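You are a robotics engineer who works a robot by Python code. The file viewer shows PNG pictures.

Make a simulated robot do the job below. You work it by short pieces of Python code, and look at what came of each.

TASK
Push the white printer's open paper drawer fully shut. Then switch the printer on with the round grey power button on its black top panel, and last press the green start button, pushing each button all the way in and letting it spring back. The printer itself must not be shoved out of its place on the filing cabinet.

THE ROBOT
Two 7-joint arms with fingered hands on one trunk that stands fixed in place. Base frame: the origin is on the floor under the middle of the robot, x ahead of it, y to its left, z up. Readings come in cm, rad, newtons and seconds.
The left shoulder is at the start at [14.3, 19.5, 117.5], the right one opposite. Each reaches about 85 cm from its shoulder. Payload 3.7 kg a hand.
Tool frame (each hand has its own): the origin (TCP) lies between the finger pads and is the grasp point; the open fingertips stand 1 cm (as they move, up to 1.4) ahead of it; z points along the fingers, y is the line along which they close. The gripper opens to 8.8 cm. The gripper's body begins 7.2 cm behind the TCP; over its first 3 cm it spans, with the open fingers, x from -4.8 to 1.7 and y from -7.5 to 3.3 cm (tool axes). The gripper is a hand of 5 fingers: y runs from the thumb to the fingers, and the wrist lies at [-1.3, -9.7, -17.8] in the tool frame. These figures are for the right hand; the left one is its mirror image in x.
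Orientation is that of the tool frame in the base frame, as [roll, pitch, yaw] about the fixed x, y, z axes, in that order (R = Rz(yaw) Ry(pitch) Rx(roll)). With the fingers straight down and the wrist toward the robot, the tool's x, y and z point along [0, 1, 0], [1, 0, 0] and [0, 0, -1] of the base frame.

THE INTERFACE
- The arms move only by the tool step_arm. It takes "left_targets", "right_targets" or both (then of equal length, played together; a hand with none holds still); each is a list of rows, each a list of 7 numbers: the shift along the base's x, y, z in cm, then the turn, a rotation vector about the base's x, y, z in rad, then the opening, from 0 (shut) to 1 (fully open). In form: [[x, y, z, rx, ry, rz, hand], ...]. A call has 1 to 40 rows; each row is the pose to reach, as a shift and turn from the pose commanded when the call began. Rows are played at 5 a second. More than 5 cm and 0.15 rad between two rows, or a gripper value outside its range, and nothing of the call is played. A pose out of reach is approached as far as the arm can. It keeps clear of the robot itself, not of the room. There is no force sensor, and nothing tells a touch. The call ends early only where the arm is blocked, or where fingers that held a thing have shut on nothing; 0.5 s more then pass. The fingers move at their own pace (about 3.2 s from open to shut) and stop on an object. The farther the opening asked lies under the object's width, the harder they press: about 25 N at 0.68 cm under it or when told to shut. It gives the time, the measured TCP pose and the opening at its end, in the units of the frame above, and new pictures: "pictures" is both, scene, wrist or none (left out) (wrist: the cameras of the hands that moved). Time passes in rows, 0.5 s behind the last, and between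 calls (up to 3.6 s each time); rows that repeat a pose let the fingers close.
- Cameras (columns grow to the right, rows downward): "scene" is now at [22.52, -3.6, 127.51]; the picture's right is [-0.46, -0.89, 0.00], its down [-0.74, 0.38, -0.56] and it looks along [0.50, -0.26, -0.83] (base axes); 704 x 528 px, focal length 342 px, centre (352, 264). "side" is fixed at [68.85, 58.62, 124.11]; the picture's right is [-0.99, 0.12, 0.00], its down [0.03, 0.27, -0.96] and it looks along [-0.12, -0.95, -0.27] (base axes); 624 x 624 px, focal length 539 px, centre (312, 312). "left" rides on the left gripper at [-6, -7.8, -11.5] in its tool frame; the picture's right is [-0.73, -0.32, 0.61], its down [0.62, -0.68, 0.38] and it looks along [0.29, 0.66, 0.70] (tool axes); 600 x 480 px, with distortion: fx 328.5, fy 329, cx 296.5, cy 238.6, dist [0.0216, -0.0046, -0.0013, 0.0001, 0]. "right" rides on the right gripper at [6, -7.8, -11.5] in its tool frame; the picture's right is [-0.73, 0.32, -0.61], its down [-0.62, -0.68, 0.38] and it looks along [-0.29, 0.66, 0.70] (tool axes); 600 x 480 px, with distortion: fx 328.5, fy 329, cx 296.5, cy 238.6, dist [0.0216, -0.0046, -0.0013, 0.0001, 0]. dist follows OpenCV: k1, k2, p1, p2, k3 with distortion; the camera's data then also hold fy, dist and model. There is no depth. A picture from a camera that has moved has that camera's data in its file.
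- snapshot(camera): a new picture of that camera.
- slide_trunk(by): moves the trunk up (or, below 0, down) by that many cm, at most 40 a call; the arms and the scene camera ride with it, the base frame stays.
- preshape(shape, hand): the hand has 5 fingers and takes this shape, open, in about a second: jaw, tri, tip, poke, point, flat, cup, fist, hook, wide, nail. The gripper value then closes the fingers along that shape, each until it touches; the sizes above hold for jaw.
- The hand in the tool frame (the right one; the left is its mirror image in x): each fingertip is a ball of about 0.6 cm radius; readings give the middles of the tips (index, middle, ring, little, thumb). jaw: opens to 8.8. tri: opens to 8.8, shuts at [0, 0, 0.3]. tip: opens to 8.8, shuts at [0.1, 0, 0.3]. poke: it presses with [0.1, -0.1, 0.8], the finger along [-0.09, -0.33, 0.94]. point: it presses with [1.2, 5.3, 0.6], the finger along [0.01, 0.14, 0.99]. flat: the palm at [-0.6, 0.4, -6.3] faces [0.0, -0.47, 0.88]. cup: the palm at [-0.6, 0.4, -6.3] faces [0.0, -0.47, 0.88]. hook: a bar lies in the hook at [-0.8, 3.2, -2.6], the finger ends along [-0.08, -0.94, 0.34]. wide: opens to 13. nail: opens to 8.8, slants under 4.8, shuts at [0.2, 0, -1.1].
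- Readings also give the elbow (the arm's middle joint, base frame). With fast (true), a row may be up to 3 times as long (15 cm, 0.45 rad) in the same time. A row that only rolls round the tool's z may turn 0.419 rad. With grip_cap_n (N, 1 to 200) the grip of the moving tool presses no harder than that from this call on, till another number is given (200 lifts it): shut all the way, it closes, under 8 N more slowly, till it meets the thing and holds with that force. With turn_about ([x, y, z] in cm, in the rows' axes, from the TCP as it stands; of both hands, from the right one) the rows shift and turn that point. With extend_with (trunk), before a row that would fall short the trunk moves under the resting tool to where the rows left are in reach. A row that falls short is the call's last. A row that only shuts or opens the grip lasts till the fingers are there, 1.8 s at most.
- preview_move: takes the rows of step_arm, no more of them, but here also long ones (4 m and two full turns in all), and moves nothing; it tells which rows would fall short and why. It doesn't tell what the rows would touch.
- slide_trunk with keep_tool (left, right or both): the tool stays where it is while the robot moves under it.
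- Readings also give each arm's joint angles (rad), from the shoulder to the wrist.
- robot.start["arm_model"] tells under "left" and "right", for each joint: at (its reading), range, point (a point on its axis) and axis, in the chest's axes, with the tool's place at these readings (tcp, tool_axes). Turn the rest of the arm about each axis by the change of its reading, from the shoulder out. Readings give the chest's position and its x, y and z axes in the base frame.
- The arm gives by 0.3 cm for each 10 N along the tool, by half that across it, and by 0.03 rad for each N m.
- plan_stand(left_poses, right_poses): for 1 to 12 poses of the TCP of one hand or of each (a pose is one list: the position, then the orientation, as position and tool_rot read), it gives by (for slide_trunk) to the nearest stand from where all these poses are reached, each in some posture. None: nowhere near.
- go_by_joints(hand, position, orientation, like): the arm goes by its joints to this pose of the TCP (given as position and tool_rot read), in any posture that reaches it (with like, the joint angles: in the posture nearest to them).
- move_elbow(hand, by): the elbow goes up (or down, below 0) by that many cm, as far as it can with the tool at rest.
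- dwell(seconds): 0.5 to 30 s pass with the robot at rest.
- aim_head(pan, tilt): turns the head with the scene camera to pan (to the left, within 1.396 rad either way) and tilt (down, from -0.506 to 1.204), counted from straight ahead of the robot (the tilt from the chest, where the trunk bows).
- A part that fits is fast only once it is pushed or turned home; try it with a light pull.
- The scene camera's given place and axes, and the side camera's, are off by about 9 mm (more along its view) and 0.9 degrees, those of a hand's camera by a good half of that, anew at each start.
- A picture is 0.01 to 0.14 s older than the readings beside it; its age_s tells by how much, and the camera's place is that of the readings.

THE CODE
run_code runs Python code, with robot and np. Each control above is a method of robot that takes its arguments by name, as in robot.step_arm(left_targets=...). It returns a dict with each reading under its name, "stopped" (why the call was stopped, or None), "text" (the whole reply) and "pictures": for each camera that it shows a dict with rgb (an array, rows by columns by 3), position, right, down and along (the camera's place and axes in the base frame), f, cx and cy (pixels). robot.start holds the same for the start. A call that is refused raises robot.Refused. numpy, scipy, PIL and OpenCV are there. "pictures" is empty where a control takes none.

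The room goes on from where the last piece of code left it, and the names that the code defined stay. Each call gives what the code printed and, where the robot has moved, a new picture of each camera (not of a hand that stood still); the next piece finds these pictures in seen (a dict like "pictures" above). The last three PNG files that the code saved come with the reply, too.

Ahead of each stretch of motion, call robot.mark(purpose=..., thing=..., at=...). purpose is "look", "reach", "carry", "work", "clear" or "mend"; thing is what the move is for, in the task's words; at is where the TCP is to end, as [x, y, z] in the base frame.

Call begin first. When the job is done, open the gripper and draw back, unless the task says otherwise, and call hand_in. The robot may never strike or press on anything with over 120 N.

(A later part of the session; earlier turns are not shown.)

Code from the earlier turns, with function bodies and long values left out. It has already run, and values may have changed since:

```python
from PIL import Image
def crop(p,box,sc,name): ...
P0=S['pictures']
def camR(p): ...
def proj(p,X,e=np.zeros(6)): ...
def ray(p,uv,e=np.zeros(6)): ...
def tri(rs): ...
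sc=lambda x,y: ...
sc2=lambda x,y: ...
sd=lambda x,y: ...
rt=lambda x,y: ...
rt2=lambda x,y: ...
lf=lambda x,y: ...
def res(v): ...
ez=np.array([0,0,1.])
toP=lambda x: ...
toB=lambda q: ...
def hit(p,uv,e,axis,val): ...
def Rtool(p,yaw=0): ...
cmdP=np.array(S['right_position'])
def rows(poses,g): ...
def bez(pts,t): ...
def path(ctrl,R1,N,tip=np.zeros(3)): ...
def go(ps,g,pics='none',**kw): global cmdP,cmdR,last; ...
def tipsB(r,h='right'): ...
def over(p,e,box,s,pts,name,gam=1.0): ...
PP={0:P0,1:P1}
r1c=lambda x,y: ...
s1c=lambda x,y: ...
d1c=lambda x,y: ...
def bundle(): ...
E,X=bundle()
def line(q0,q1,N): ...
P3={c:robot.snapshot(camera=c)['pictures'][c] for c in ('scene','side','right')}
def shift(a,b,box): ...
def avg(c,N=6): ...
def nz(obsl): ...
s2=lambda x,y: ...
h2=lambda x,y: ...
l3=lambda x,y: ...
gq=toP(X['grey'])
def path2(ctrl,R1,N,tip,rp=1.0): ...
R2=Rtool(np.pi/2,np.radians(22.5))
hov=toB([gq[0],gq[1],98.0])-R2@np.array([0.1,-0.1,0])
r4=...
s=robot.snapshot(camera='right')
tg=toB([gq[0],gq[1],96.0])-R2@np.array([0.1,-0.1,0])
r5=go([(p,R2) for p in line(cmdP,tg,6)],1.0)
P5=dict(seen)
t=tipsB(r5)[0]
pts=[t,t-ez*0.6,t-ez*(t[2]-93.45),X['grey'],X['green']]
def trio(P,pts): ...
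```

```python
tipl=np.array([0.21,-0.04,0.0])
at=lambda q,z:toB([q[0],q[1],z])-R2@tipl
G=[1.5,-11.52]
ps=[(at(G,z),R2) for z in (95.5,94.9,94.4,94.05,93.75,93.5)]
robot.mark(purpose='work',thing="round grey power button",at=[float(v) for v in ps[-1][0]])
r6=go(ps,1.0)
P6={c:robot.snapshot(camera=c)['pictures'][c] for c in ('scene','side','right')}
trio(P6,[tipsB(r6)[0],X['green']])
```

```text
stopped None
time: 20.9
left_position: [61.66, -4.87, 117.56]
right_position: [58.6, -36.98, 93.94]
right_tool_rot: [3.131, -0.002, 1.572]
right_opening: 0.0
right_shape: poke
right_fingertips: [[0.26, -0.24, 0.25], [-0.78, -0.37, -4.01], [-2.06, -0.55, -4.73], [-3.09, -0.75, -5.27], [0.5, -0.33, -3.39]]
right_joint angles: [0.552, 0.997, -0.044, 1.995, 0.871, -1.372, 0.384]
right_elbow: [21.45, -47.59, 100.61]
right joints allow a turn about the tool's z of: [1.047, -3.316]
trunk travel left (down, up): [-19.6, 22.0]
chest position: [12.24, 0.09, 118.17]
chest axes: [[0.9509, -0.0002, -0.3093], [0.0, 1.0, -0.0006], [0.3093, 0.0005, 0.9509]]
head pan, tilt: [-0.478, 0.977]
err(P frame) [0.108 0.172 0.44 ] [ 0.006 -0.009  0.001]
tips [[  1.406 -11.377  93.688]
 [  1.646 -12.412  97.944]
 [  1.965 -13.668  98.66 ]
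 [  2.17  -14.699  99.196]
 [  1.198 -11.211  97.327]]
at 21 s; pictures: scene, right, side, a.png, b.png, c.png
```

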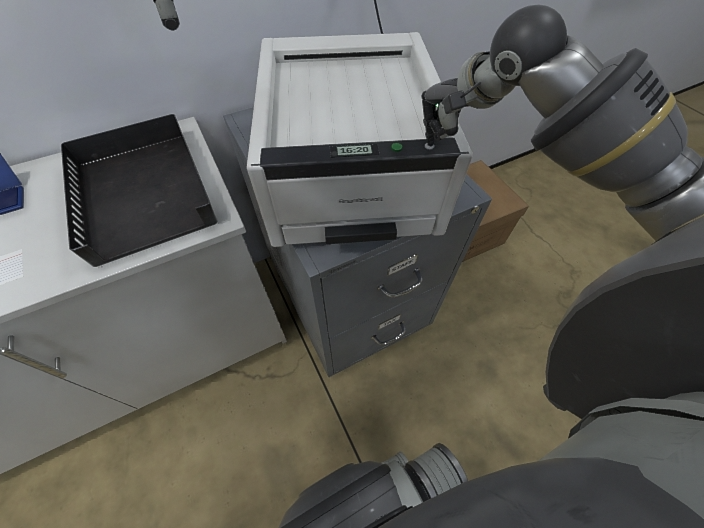

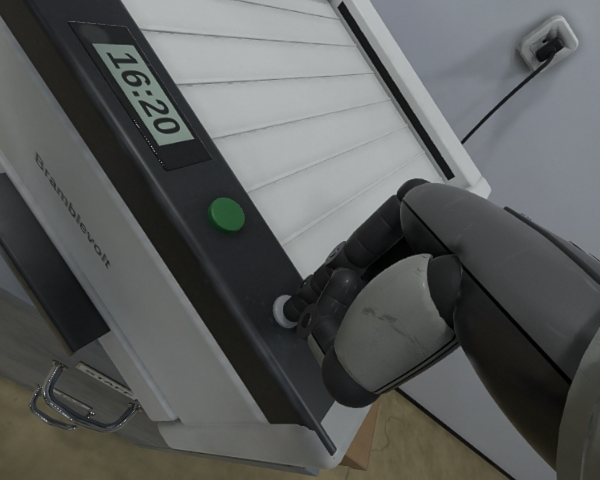

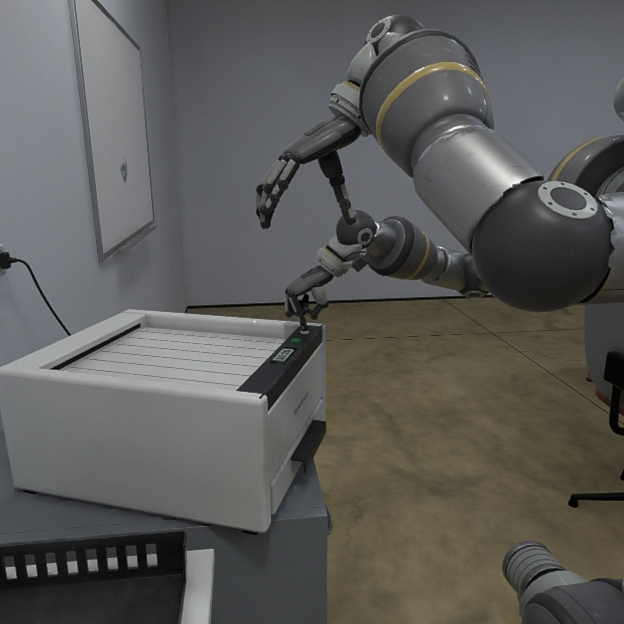

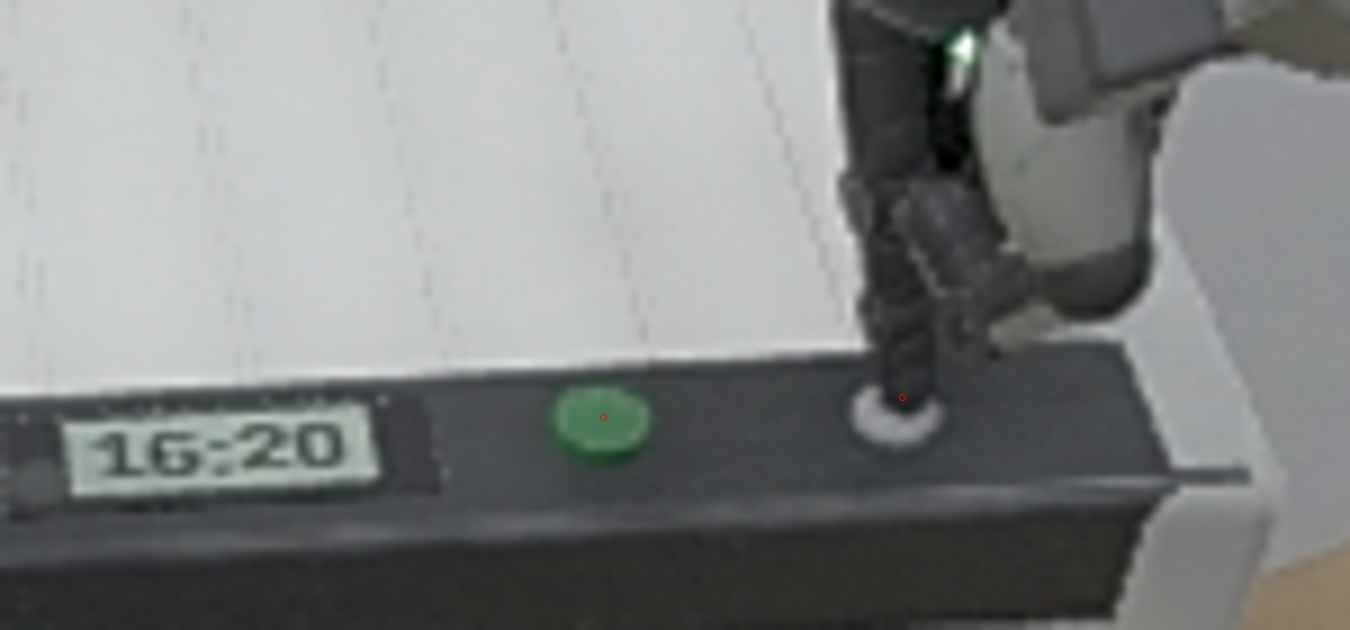

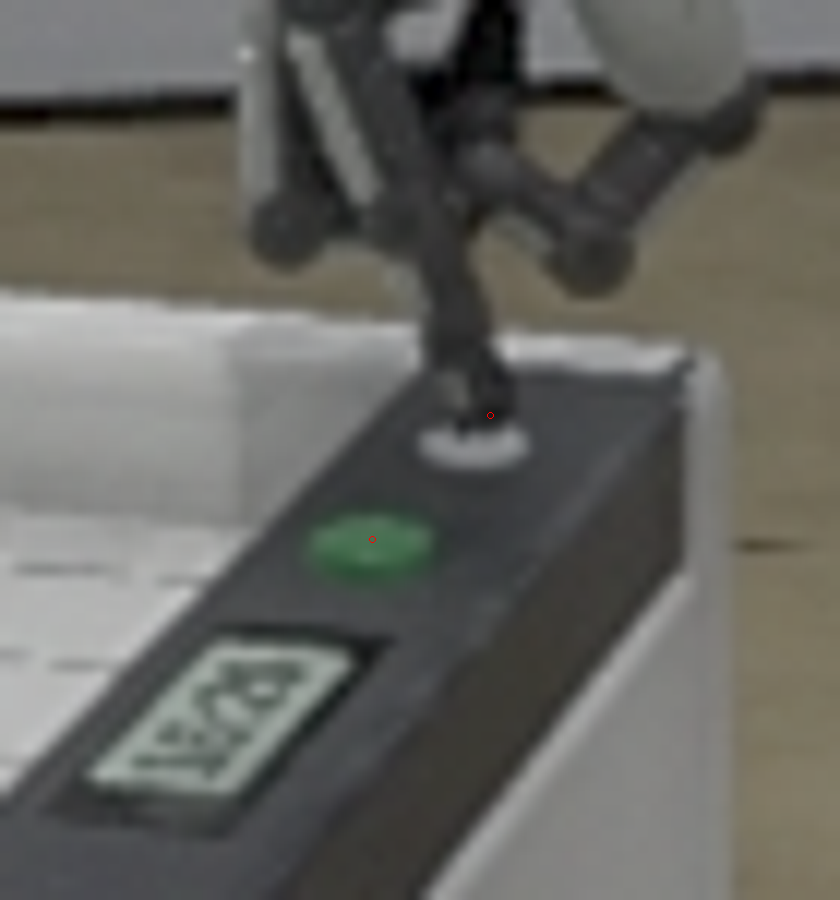

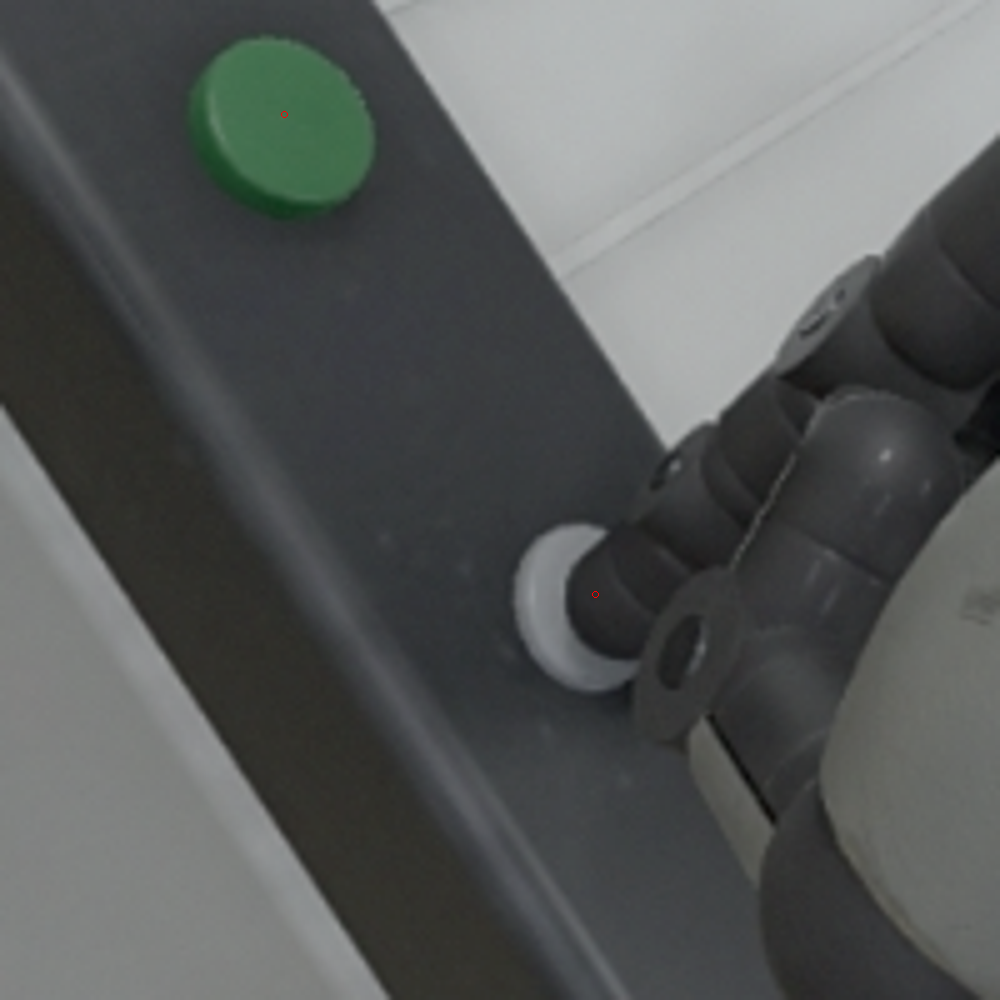

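```python
a=avg('right',6)
def z(p,box,s=14):
    im=Image.fromarray((255*np.clip(p['rgb']/150.,0,1)).astype(np.uint8)).crop(box); return np.array(im.resize((im.width*s,im.height*s),Image.BICUBIC))
Image.fromarray(np.hstack([z(P5['right'],(243,298,293,348)),z(a,(263,287,313,337))])).save('a.png')
Image.fromarray(np.hstack([z(P5['right'],(55,45,215,205),4),z(a,(60,15,220,175),4)])).save('b.png')
```

```text
at 21 s; pictures: a.png, b.png
```

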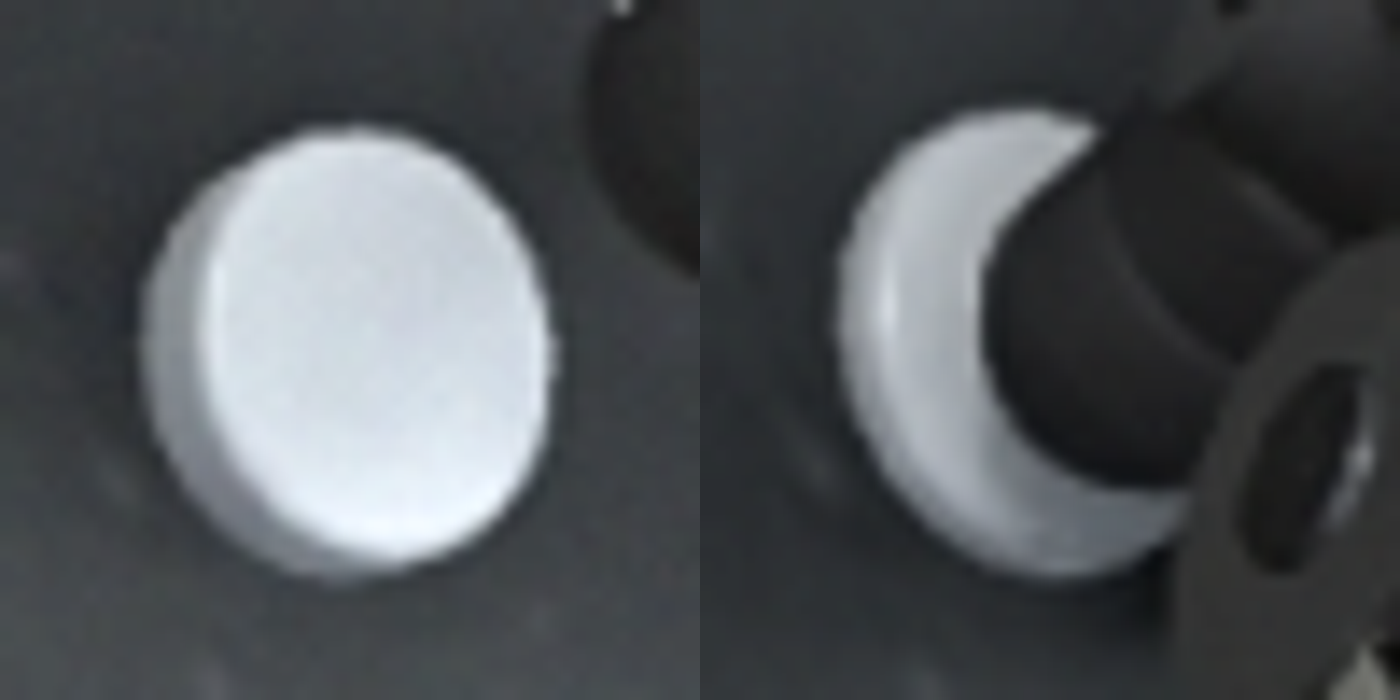

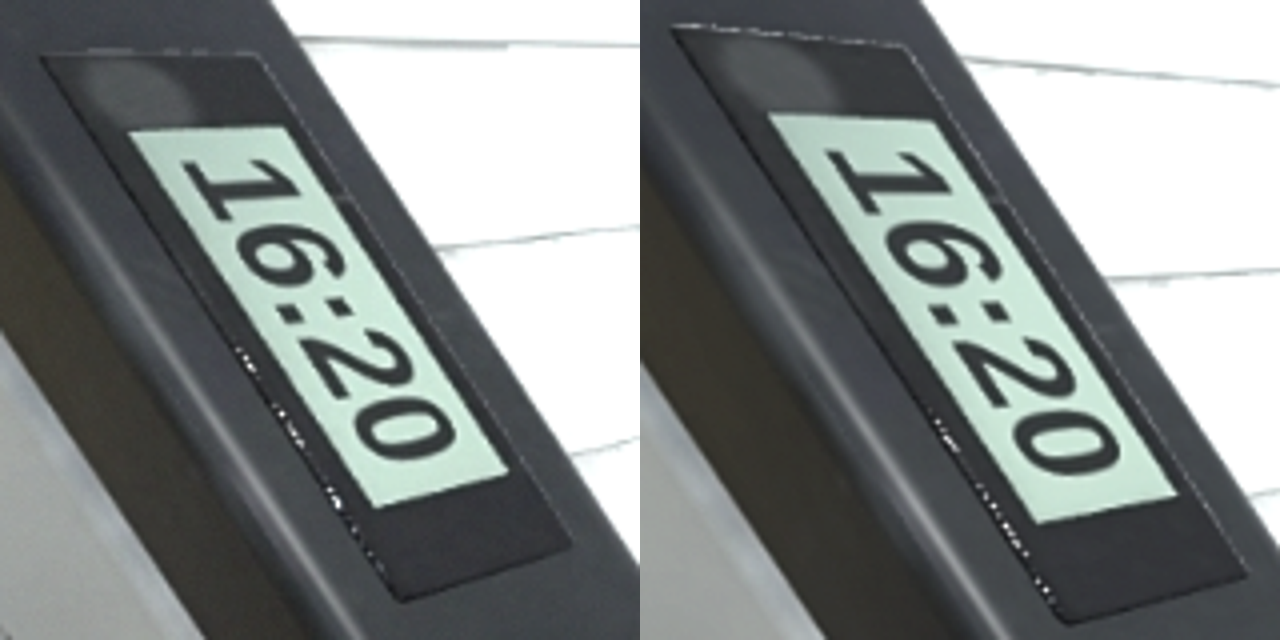

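```python
def z2(p,box,s): 
    im=Image.fromarray(p['rgb']).crop(box); return np.array(im.resize((im.width*s,im.height*s),Image.BICUBIC))
Image.fromarray(np.vstack([z2(P5['side'],(200,305,330,350),9),z2(P6['side'],(200,305,330,350),9)])).save('a.png')
```

```text
at 21 s; pictures: a.png
```

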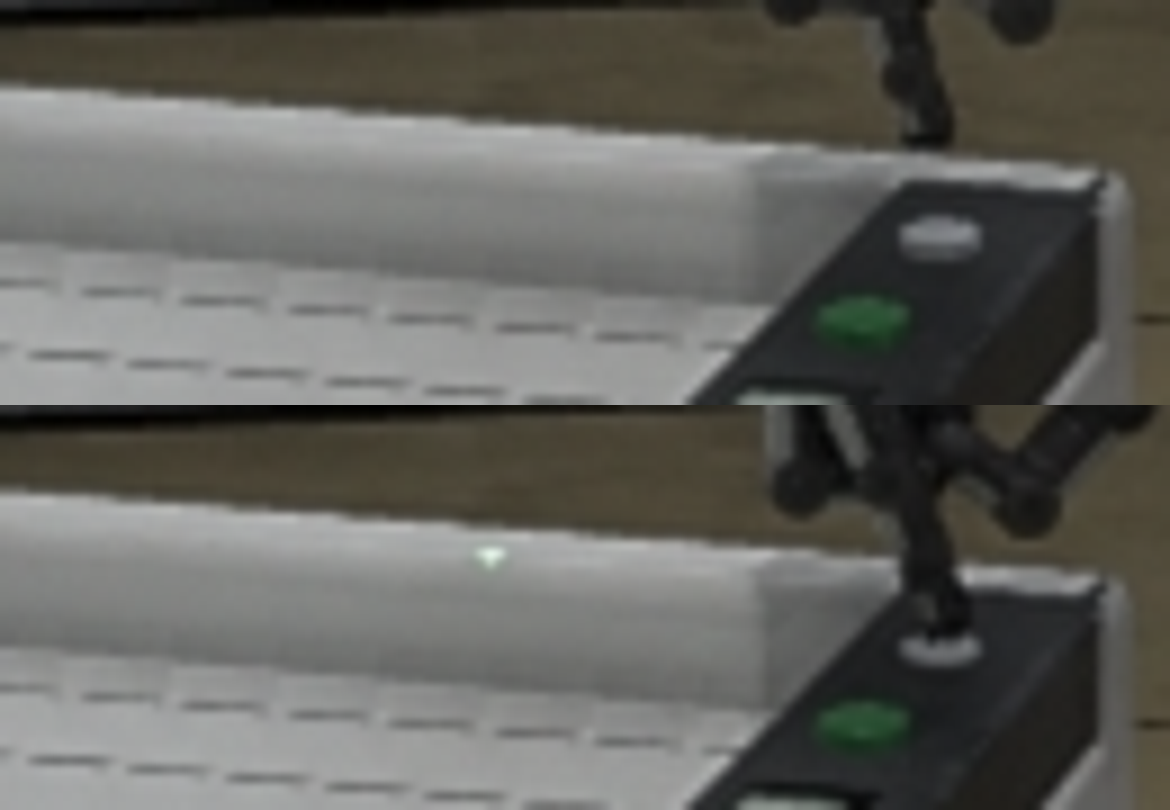

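```python
Gn=[1.52,-6.05]
ps=path([at(G,97.0),at(Gn,97.4),at(Gn,95.4)],R2,10)
robot.mark(purpose='reach',thing="green start button",at=[float(v) for v in ps[-1][0]])
r7=go(ps,1.0)
P7={c:robot.snapshot(camera=c)['pictures'][c] for c in ('scene','side','right')}
t=tipsB(r7)[0]; trio(P7,[t,t-ez*(t[2]-93.42)])
```

```text
stopped None
time: 23.4
left_position: [61.73, -4.92, 117.58]
right_position: [60.59, -31.95, 95.34]
right_tool_rot: [-3.141, -0.001, 1.57]
right_opening: 0.0
right_shape: poke
right_fingertips: [[0.19, 0.12, 0.3], [-0.78, -0.37, -4.01], [-2.06, -0.55, -4.73], [-3.09, -0.75, -5.27], [0.5, -0.33, -3.39]]
right_joint angles: [0.754, 0.902, -0.213, 2.009, 0.787, -1.497, 0.469]
right_elbow: [25.89, -45.51, 99.47]
right joints allow a turn about the tool's z of: [0.873, -3.491]
trunk travel left (down, up): [-19.6, 22.0]
chest position: [12.36, -0.03, 118.04]
chest axes: [[0.9505, 0.0, -0.3107], [0.0, 1.0, 0.0], [0.3107, 0.0, 0.9505]]
head pan, tilt: [-0.478, 0.977]
err(P frame) [ 0.002  0.111 -0.06 ] [ 0.001  0.001 -0.001]
tips [[  1.677  -5.896  95.04 ]
 [  1.599  -6.983  99.349]
 [  1.922  -8.235 100.068]
 [  2.131  -9.264 100.607]
 [  1.147  -5.784  98.731]]
at 23 s; pictures: scene, right, side, a.png, b.png, c.png
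```

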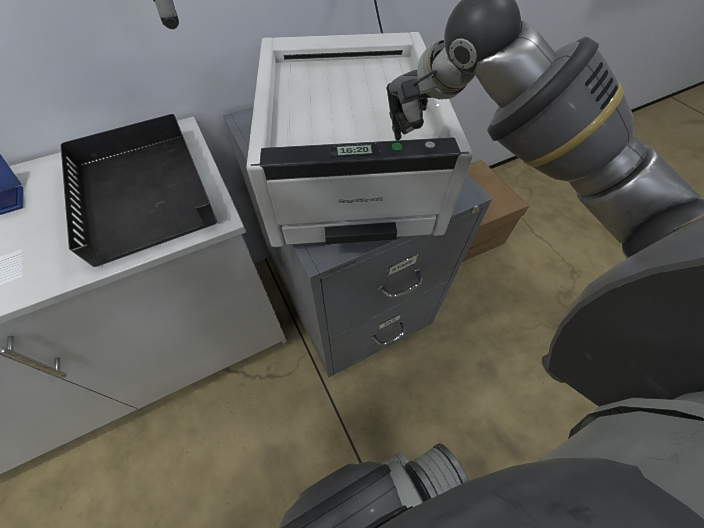

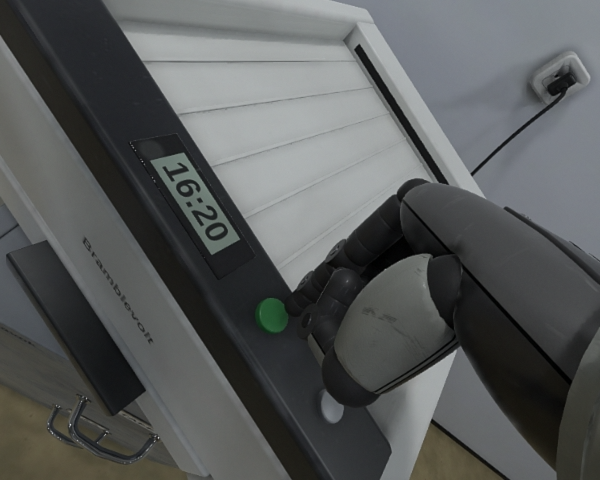

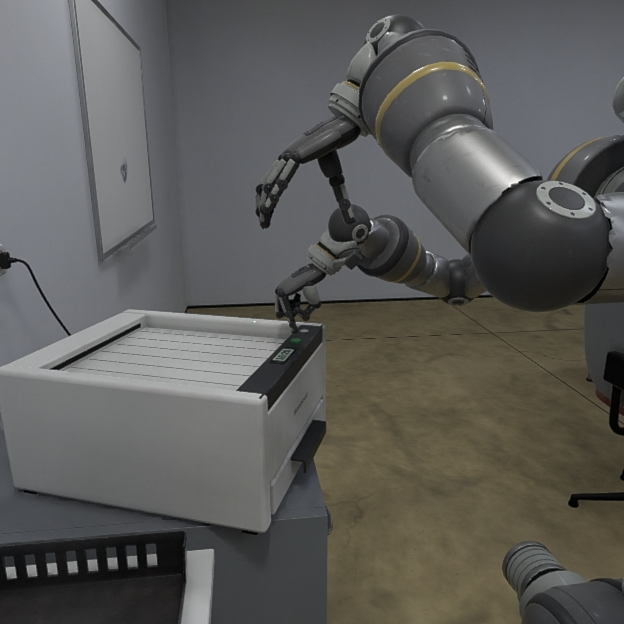

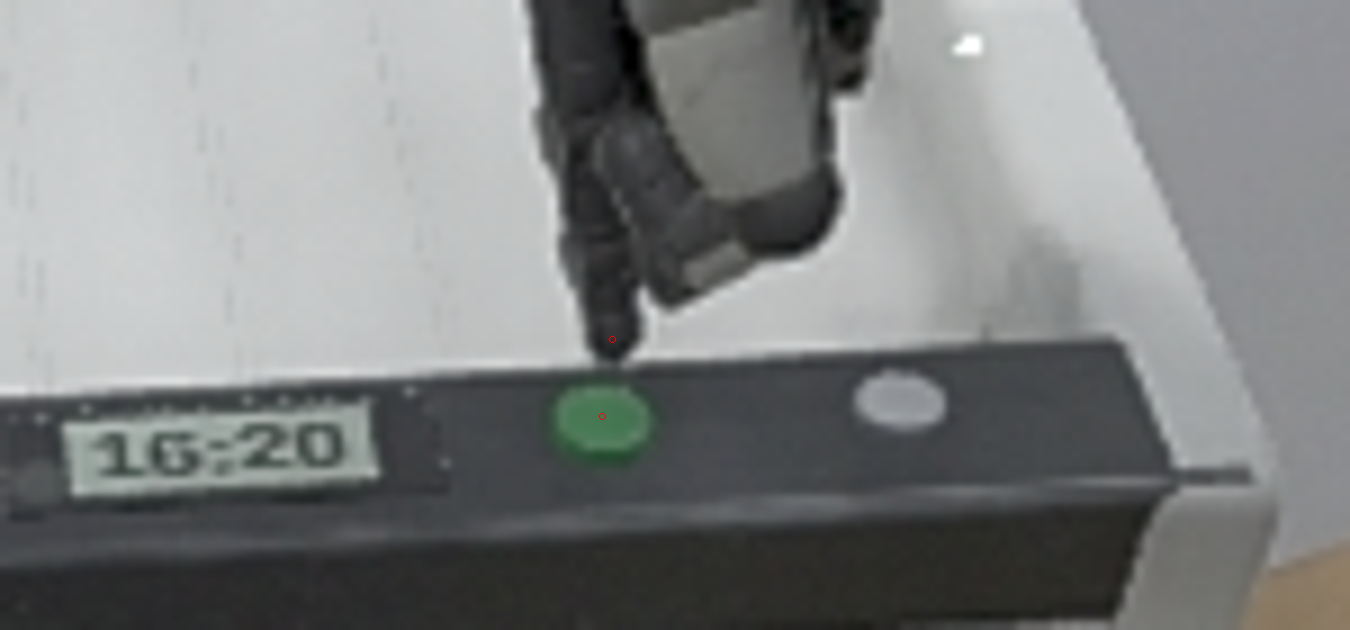

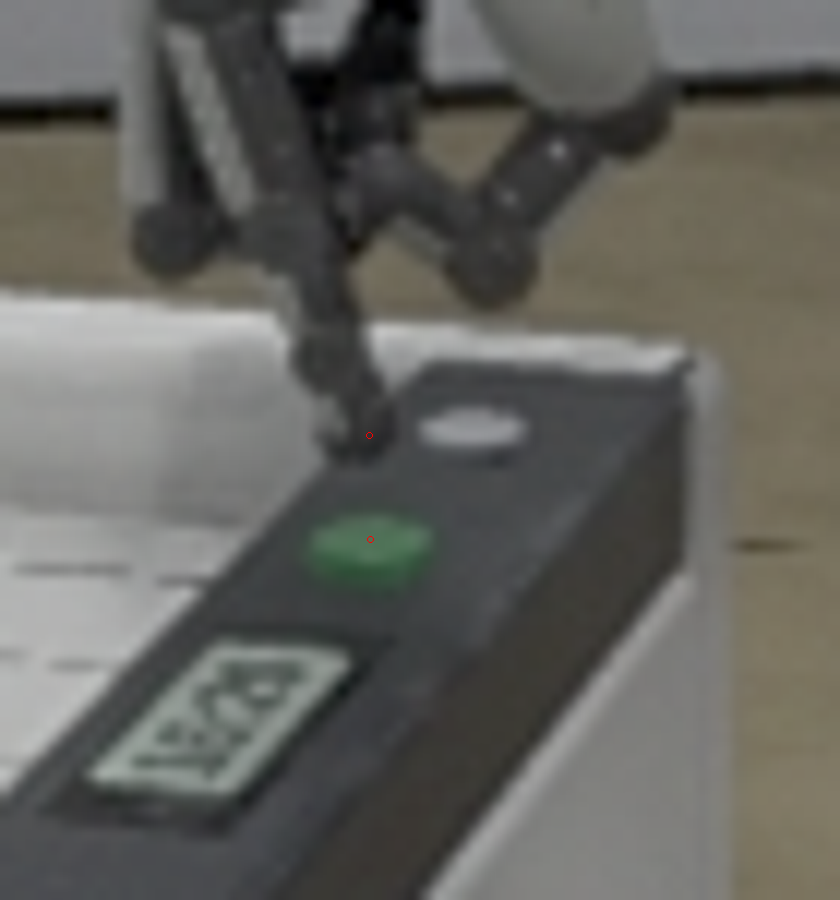

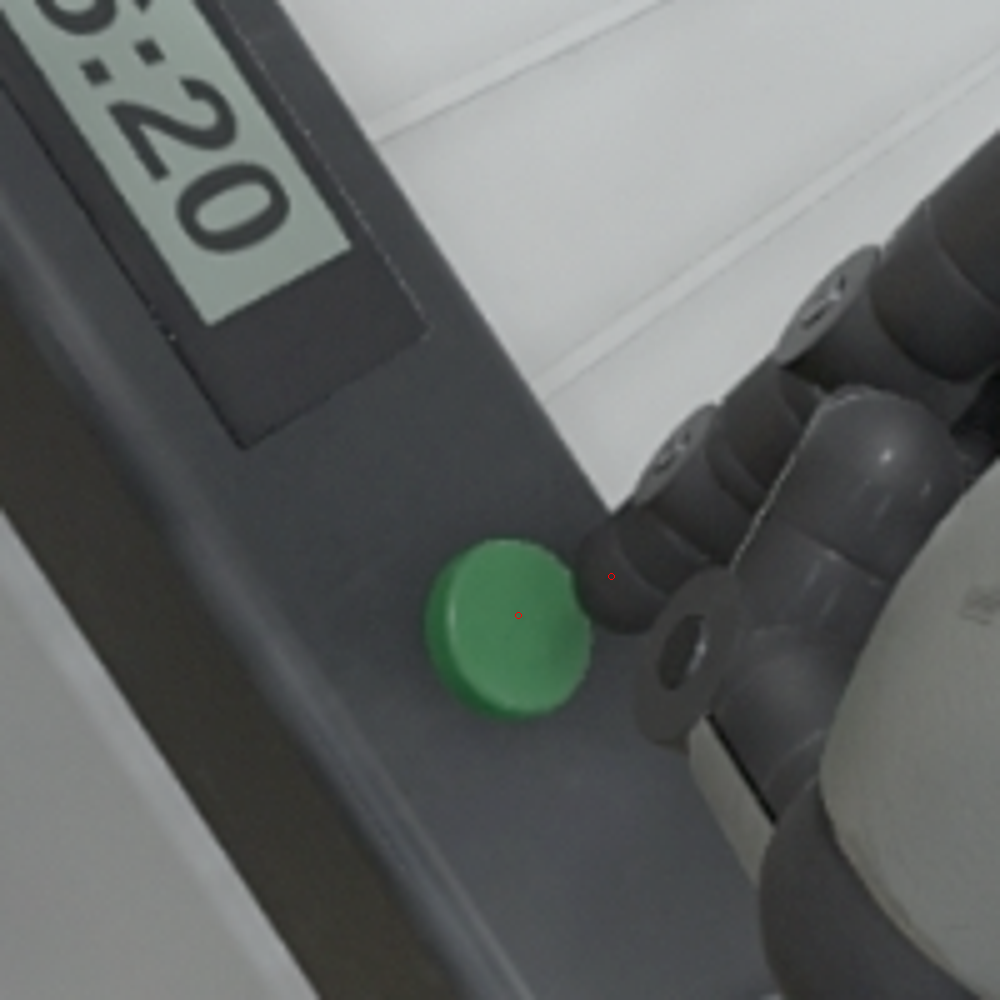

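```python
Gn=[1.45,-6.08]
ps=[(at(Gn,z),R2) for z in (94.9,94.4,94.05,93.72,93.45)]
robot.mark(purpose='work',thing="green start button",at=[float(v) for v in ps[-1][0]])
r8=go(ps,1.0)
P8={c:robot.snapshot(camera=c)['pictures'][c] for c in ('scene','side','right')}
trio(P8,[tipsB(r8)[0]])
```

```text
stopped None
time: 24.6
left_position: [61.67, -4.87, 117.57]
right_position: [60.7, -31.94, 93.99]
right_tool_rot: [3.128, -0.002, 1.57]
right_opening: 0.0
right_shape: poke
right_fingertips: [[0.15, 0.02, 0.25], [-0.78, -0.37, -4.01], [-2.06, -0.55, -4.73], [-3.09, -0.75, -5.27], [0.5, -0.33, -3.39]]
right_joint angles: [0.716, 0.895, -0.213, 2.004, 0.763, -1.456, 0.469]
right_elbow: [25.2, -45.02, 98.93]
right joints allow a turn about the tool's z of: [2.269, -3.491]
trunk travel left (down, up): [-19.6, 22.0]
chest position: [12.22, 0.06, 118.22]
chest axes: [[0.951, -0.0002, -0.3092], [0.0, 1.0, -0.0005], [0.3092, 0.0005, 0.951]]
head pan, tilt: [-0.478, 0.977]
err(P frame) [0.17  0.192 0.54 ] [ 0.007 -0.012 -0.001]
tips [[ 1.701 -5.918 93.741]
 [ 1.646 -6.957 97.993]
 [ 1.96  -8.213 98.708]
 [ 2.162 -9.246 99.243]
 [ 1.201 -5.754 97.376]]
at 25 s; pictures: scene, right, side, a.png, b.png, c.png
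```

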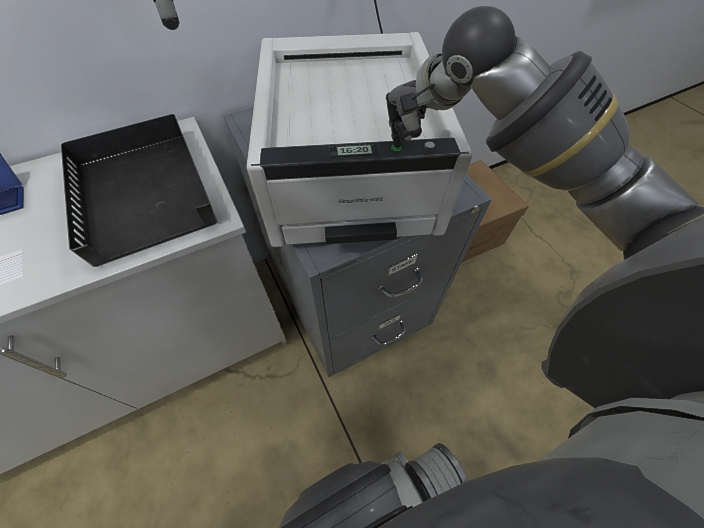

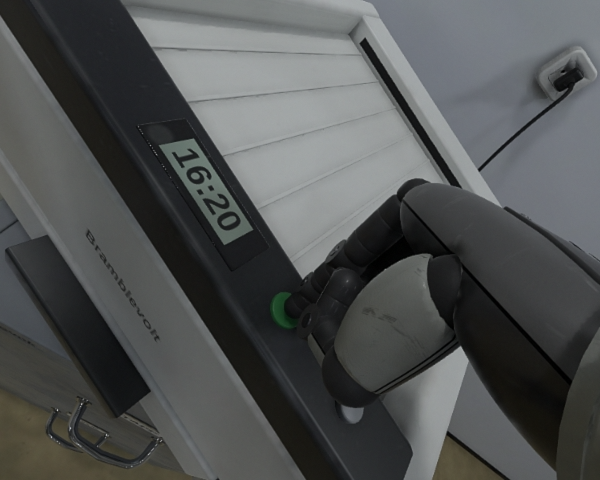

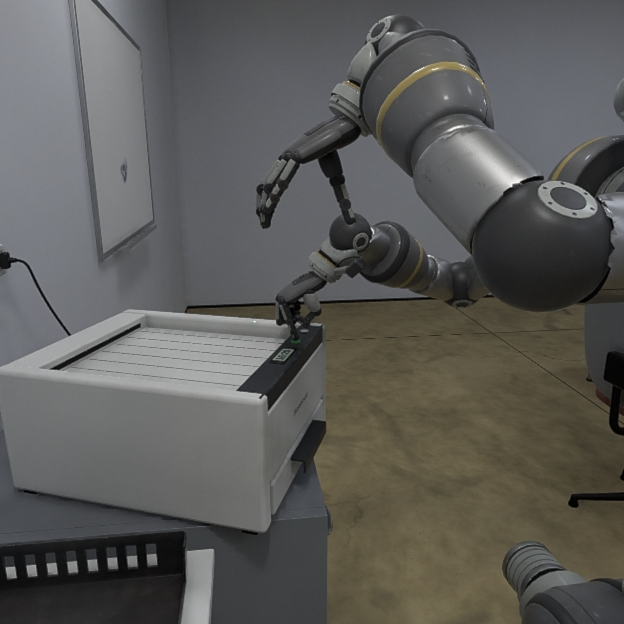

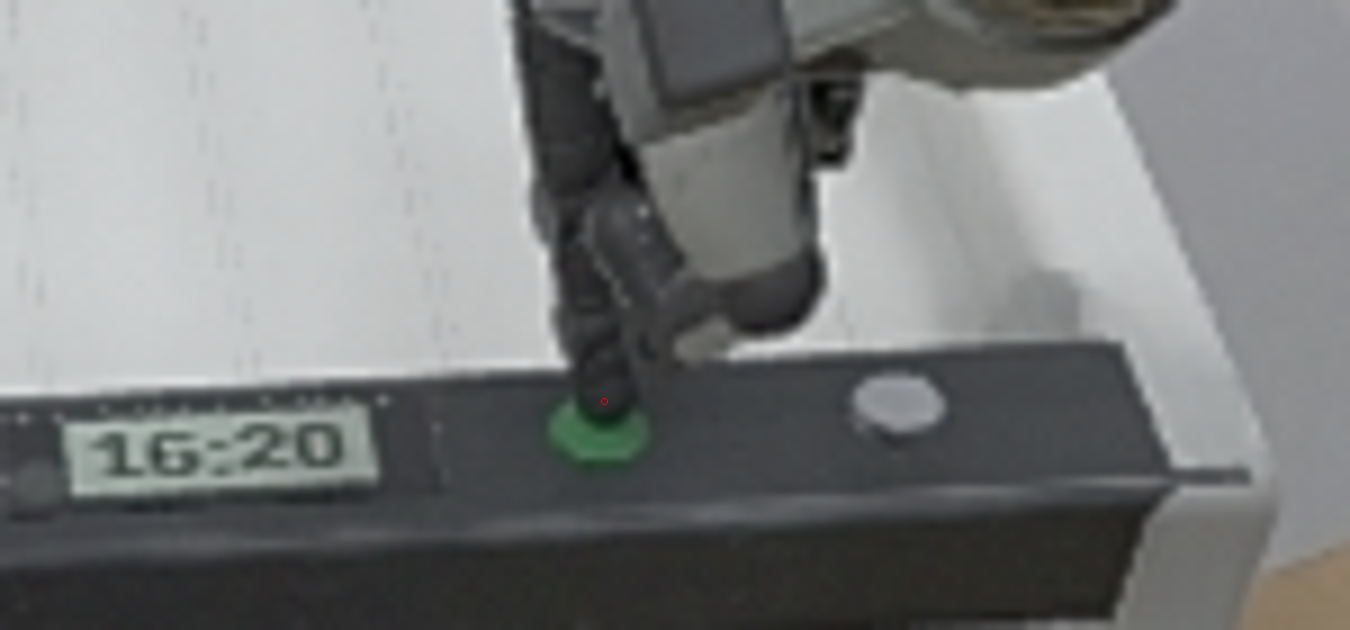

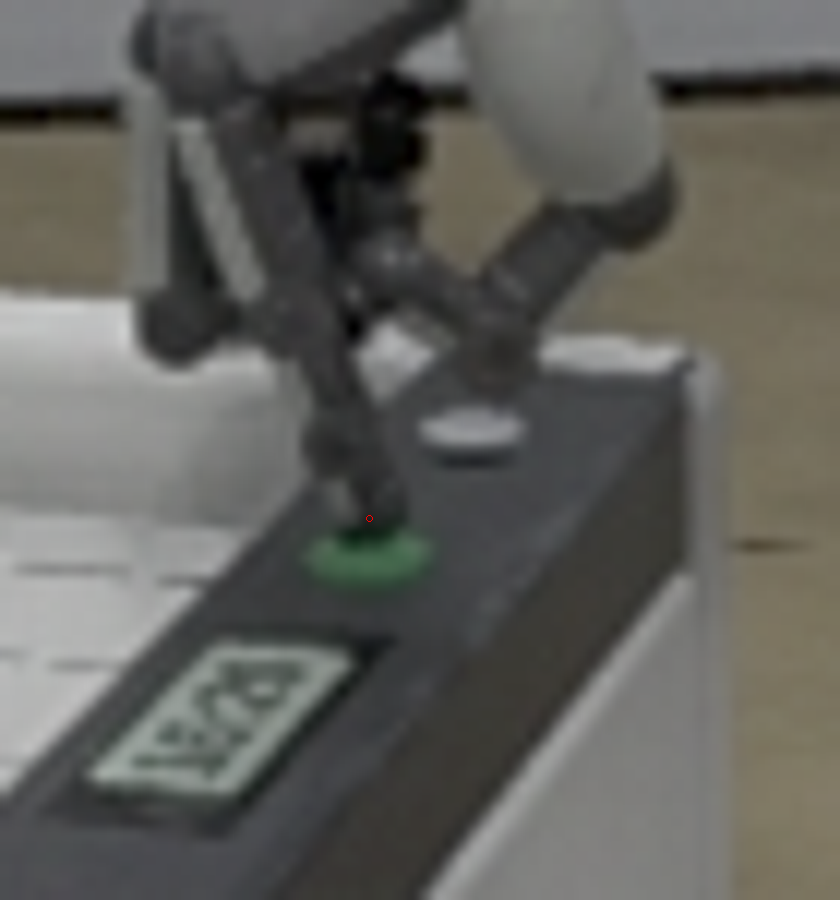

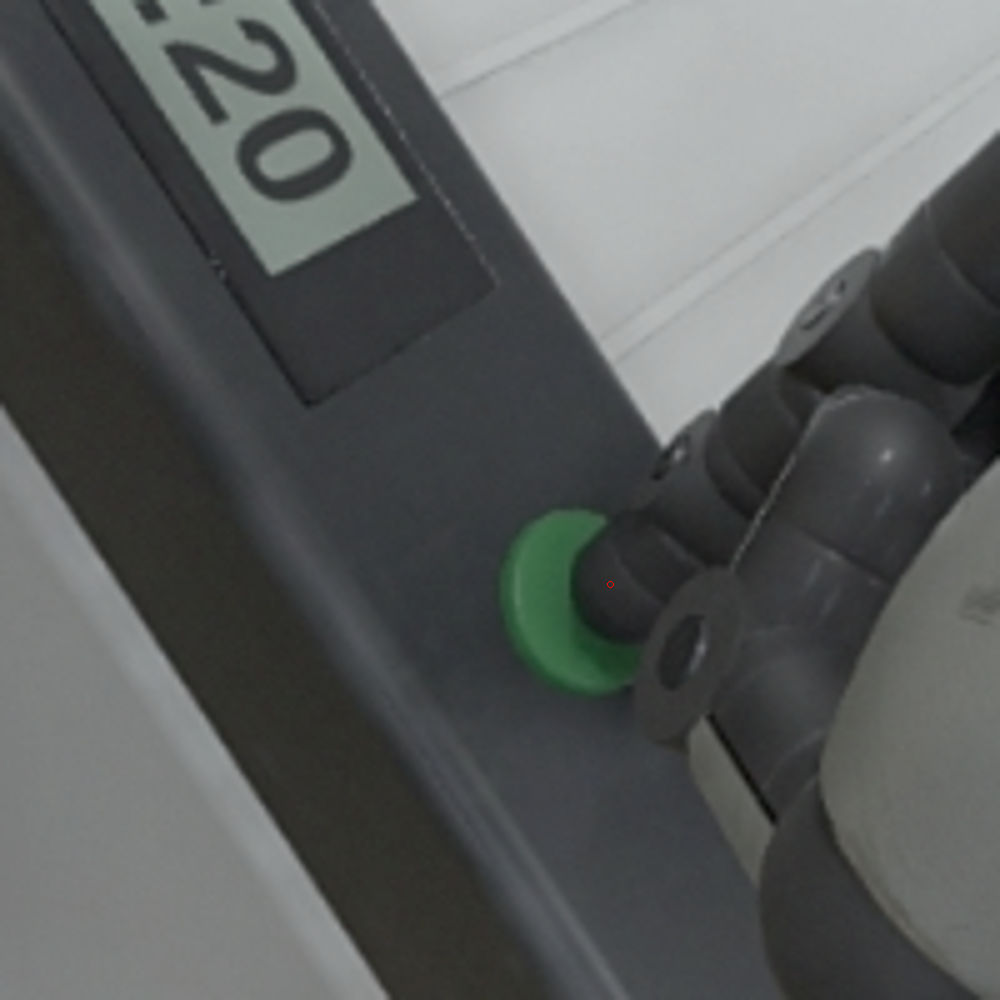

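```python
end=np.array([51.,-39.,107.])
ps=path([cmdP+ez*9,end],R2,10)
pv=robot.preview_move(right_targets=rows(ps,1.0))['text']; print(pv)
if 'every row' in pv:
    robot.mark(purpose='clear',thing="green start button",at=[float(v) for v in end])
    r9=go(ps,1.0)
    P9={c:robot.snapshot(camera=c)['pictures'][c] for c in ('scene','side','right','left')}
    print('drawer',shift(P5['side'],P9['side'],(286,445,311,478)),'printer',shift(P0['side'],P9['side'],(0,340,270,540)))
    crop(P9['scene'],(230,20,490,260),4,'a.png'); crop(P9['right'],(0,0,400,400),3,'b.png')
```

```text
every row is in reach
right fingertips at the last pose, as now bent (base frame): [[51.0, -38.8, 106.7], [50.7, -39.8, 110.9], [50.4, -41.1, 111.6], [50.3, -42.1, 112.1], [50.7, -38.5, 110.3]]
stopped None
time: 27.0
left_position: [61.72, -4.94, 117.58]
right_position: [50.87, -39.01, 106.94]
right_tool_rot: [3.14, -0.003, 1.57]
right_opening: 0.0
right_shape: poke
right_fingertips: [[0.35, -0.36, 0.11], [-0.78, -0.37, -4.01], [-2.06, -0.55, -4.73], [-3.09, -0.75, -5.27], [0.5, -0.33, -3.39]]
right_joint angles: [0.517, 1.117, 0.361, 2.189, 1.168, -1.703, 0.408]
right_elbow: [19.71, -50.05, 104.87]
right joints allow a turn about the tool's z of: [0.873, -2.094]
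trunk travel left (down, up): [-19.6, 22.0]
chest position: [12.4, -0.1, 118.17]
chest axes: [[0.9505, 0.0, -0.3107], [0.0, 1.0, 0.0001], [0.3107, -0.0001, 0.9505]]
head pan, tilt: [-0.478, 0.977]
err(P frame) [-0.116 -0.059 -0.06 ] [ 0.003 -0.    -0.001]
tips [[ -5.107 -16.173 106.83 ]
 [ -4.686 -17.235 110.947]
 [ -4.364 -18.489 111.663]
 [ -4.156 -19.519 112.2  ]
 [ -5.137 -16.034 110.331]]
drawer (array([-0.044,  0.067], dtype=float32), 0.999) printer (array([-0.011, -0.018], dtype=float32), 0.999)
at 27 s; pictures: scene, right, side, a.png, b.png
```

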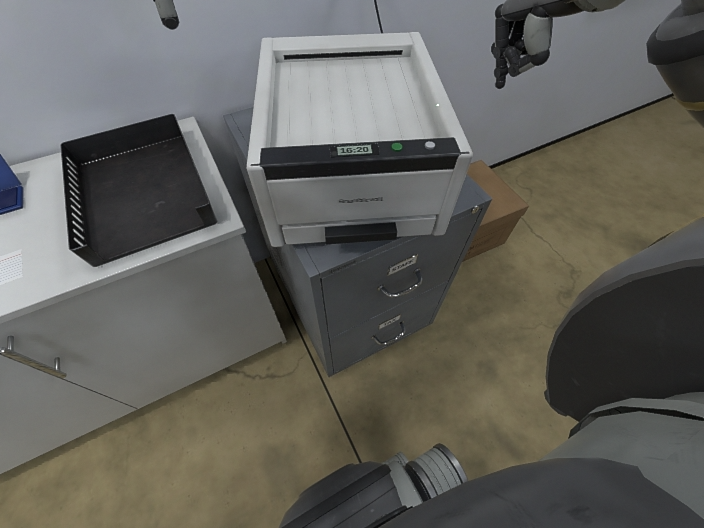

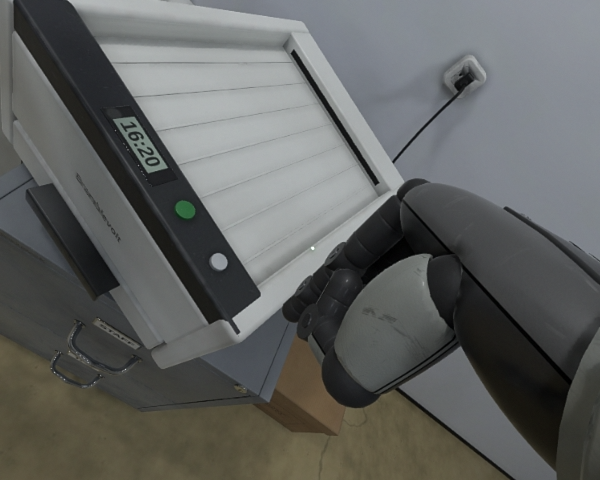

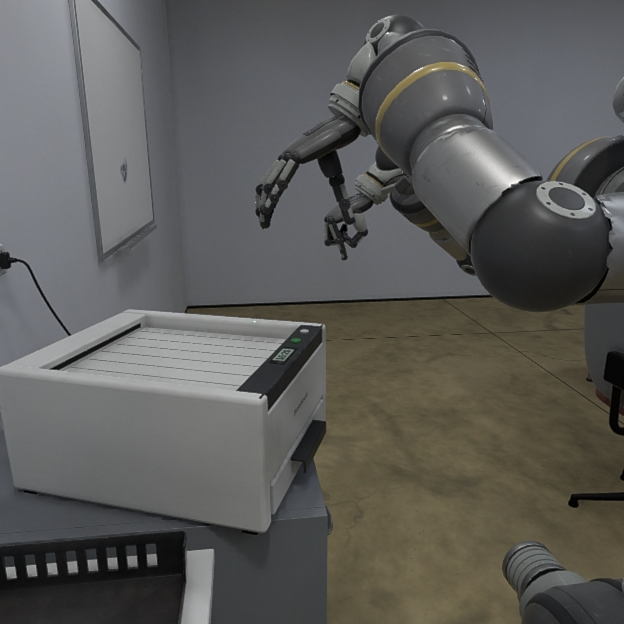

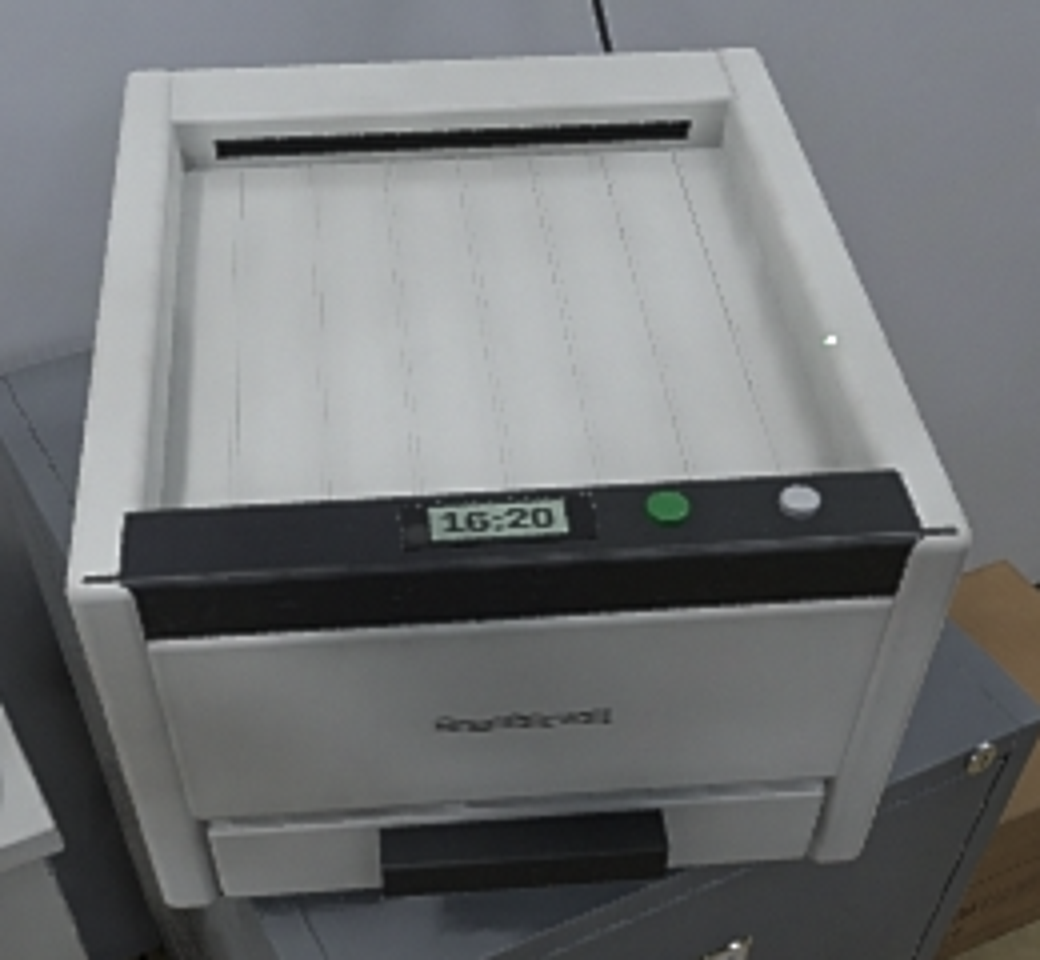

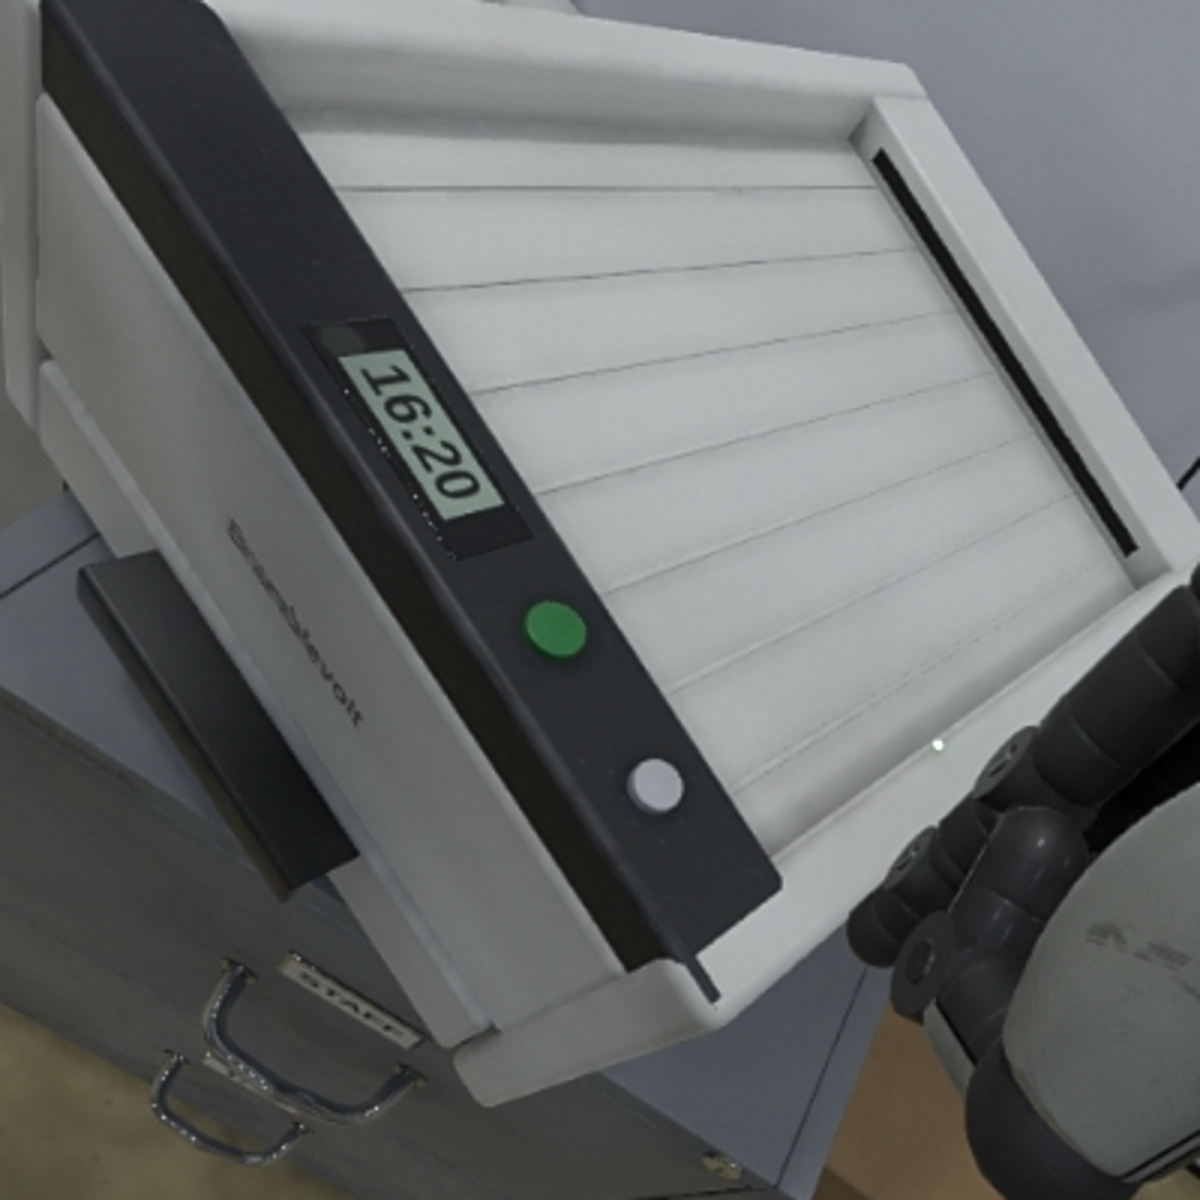

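```python
r10=robot.preshape(shape='jaw',hand='right'); print(r10['stopped'],r10['right_opening'],r10['right_position'])
```

```text
None 7.91 [50.9, -39.01, 106.92]
at 28 s; pictures: scene, right, side
```

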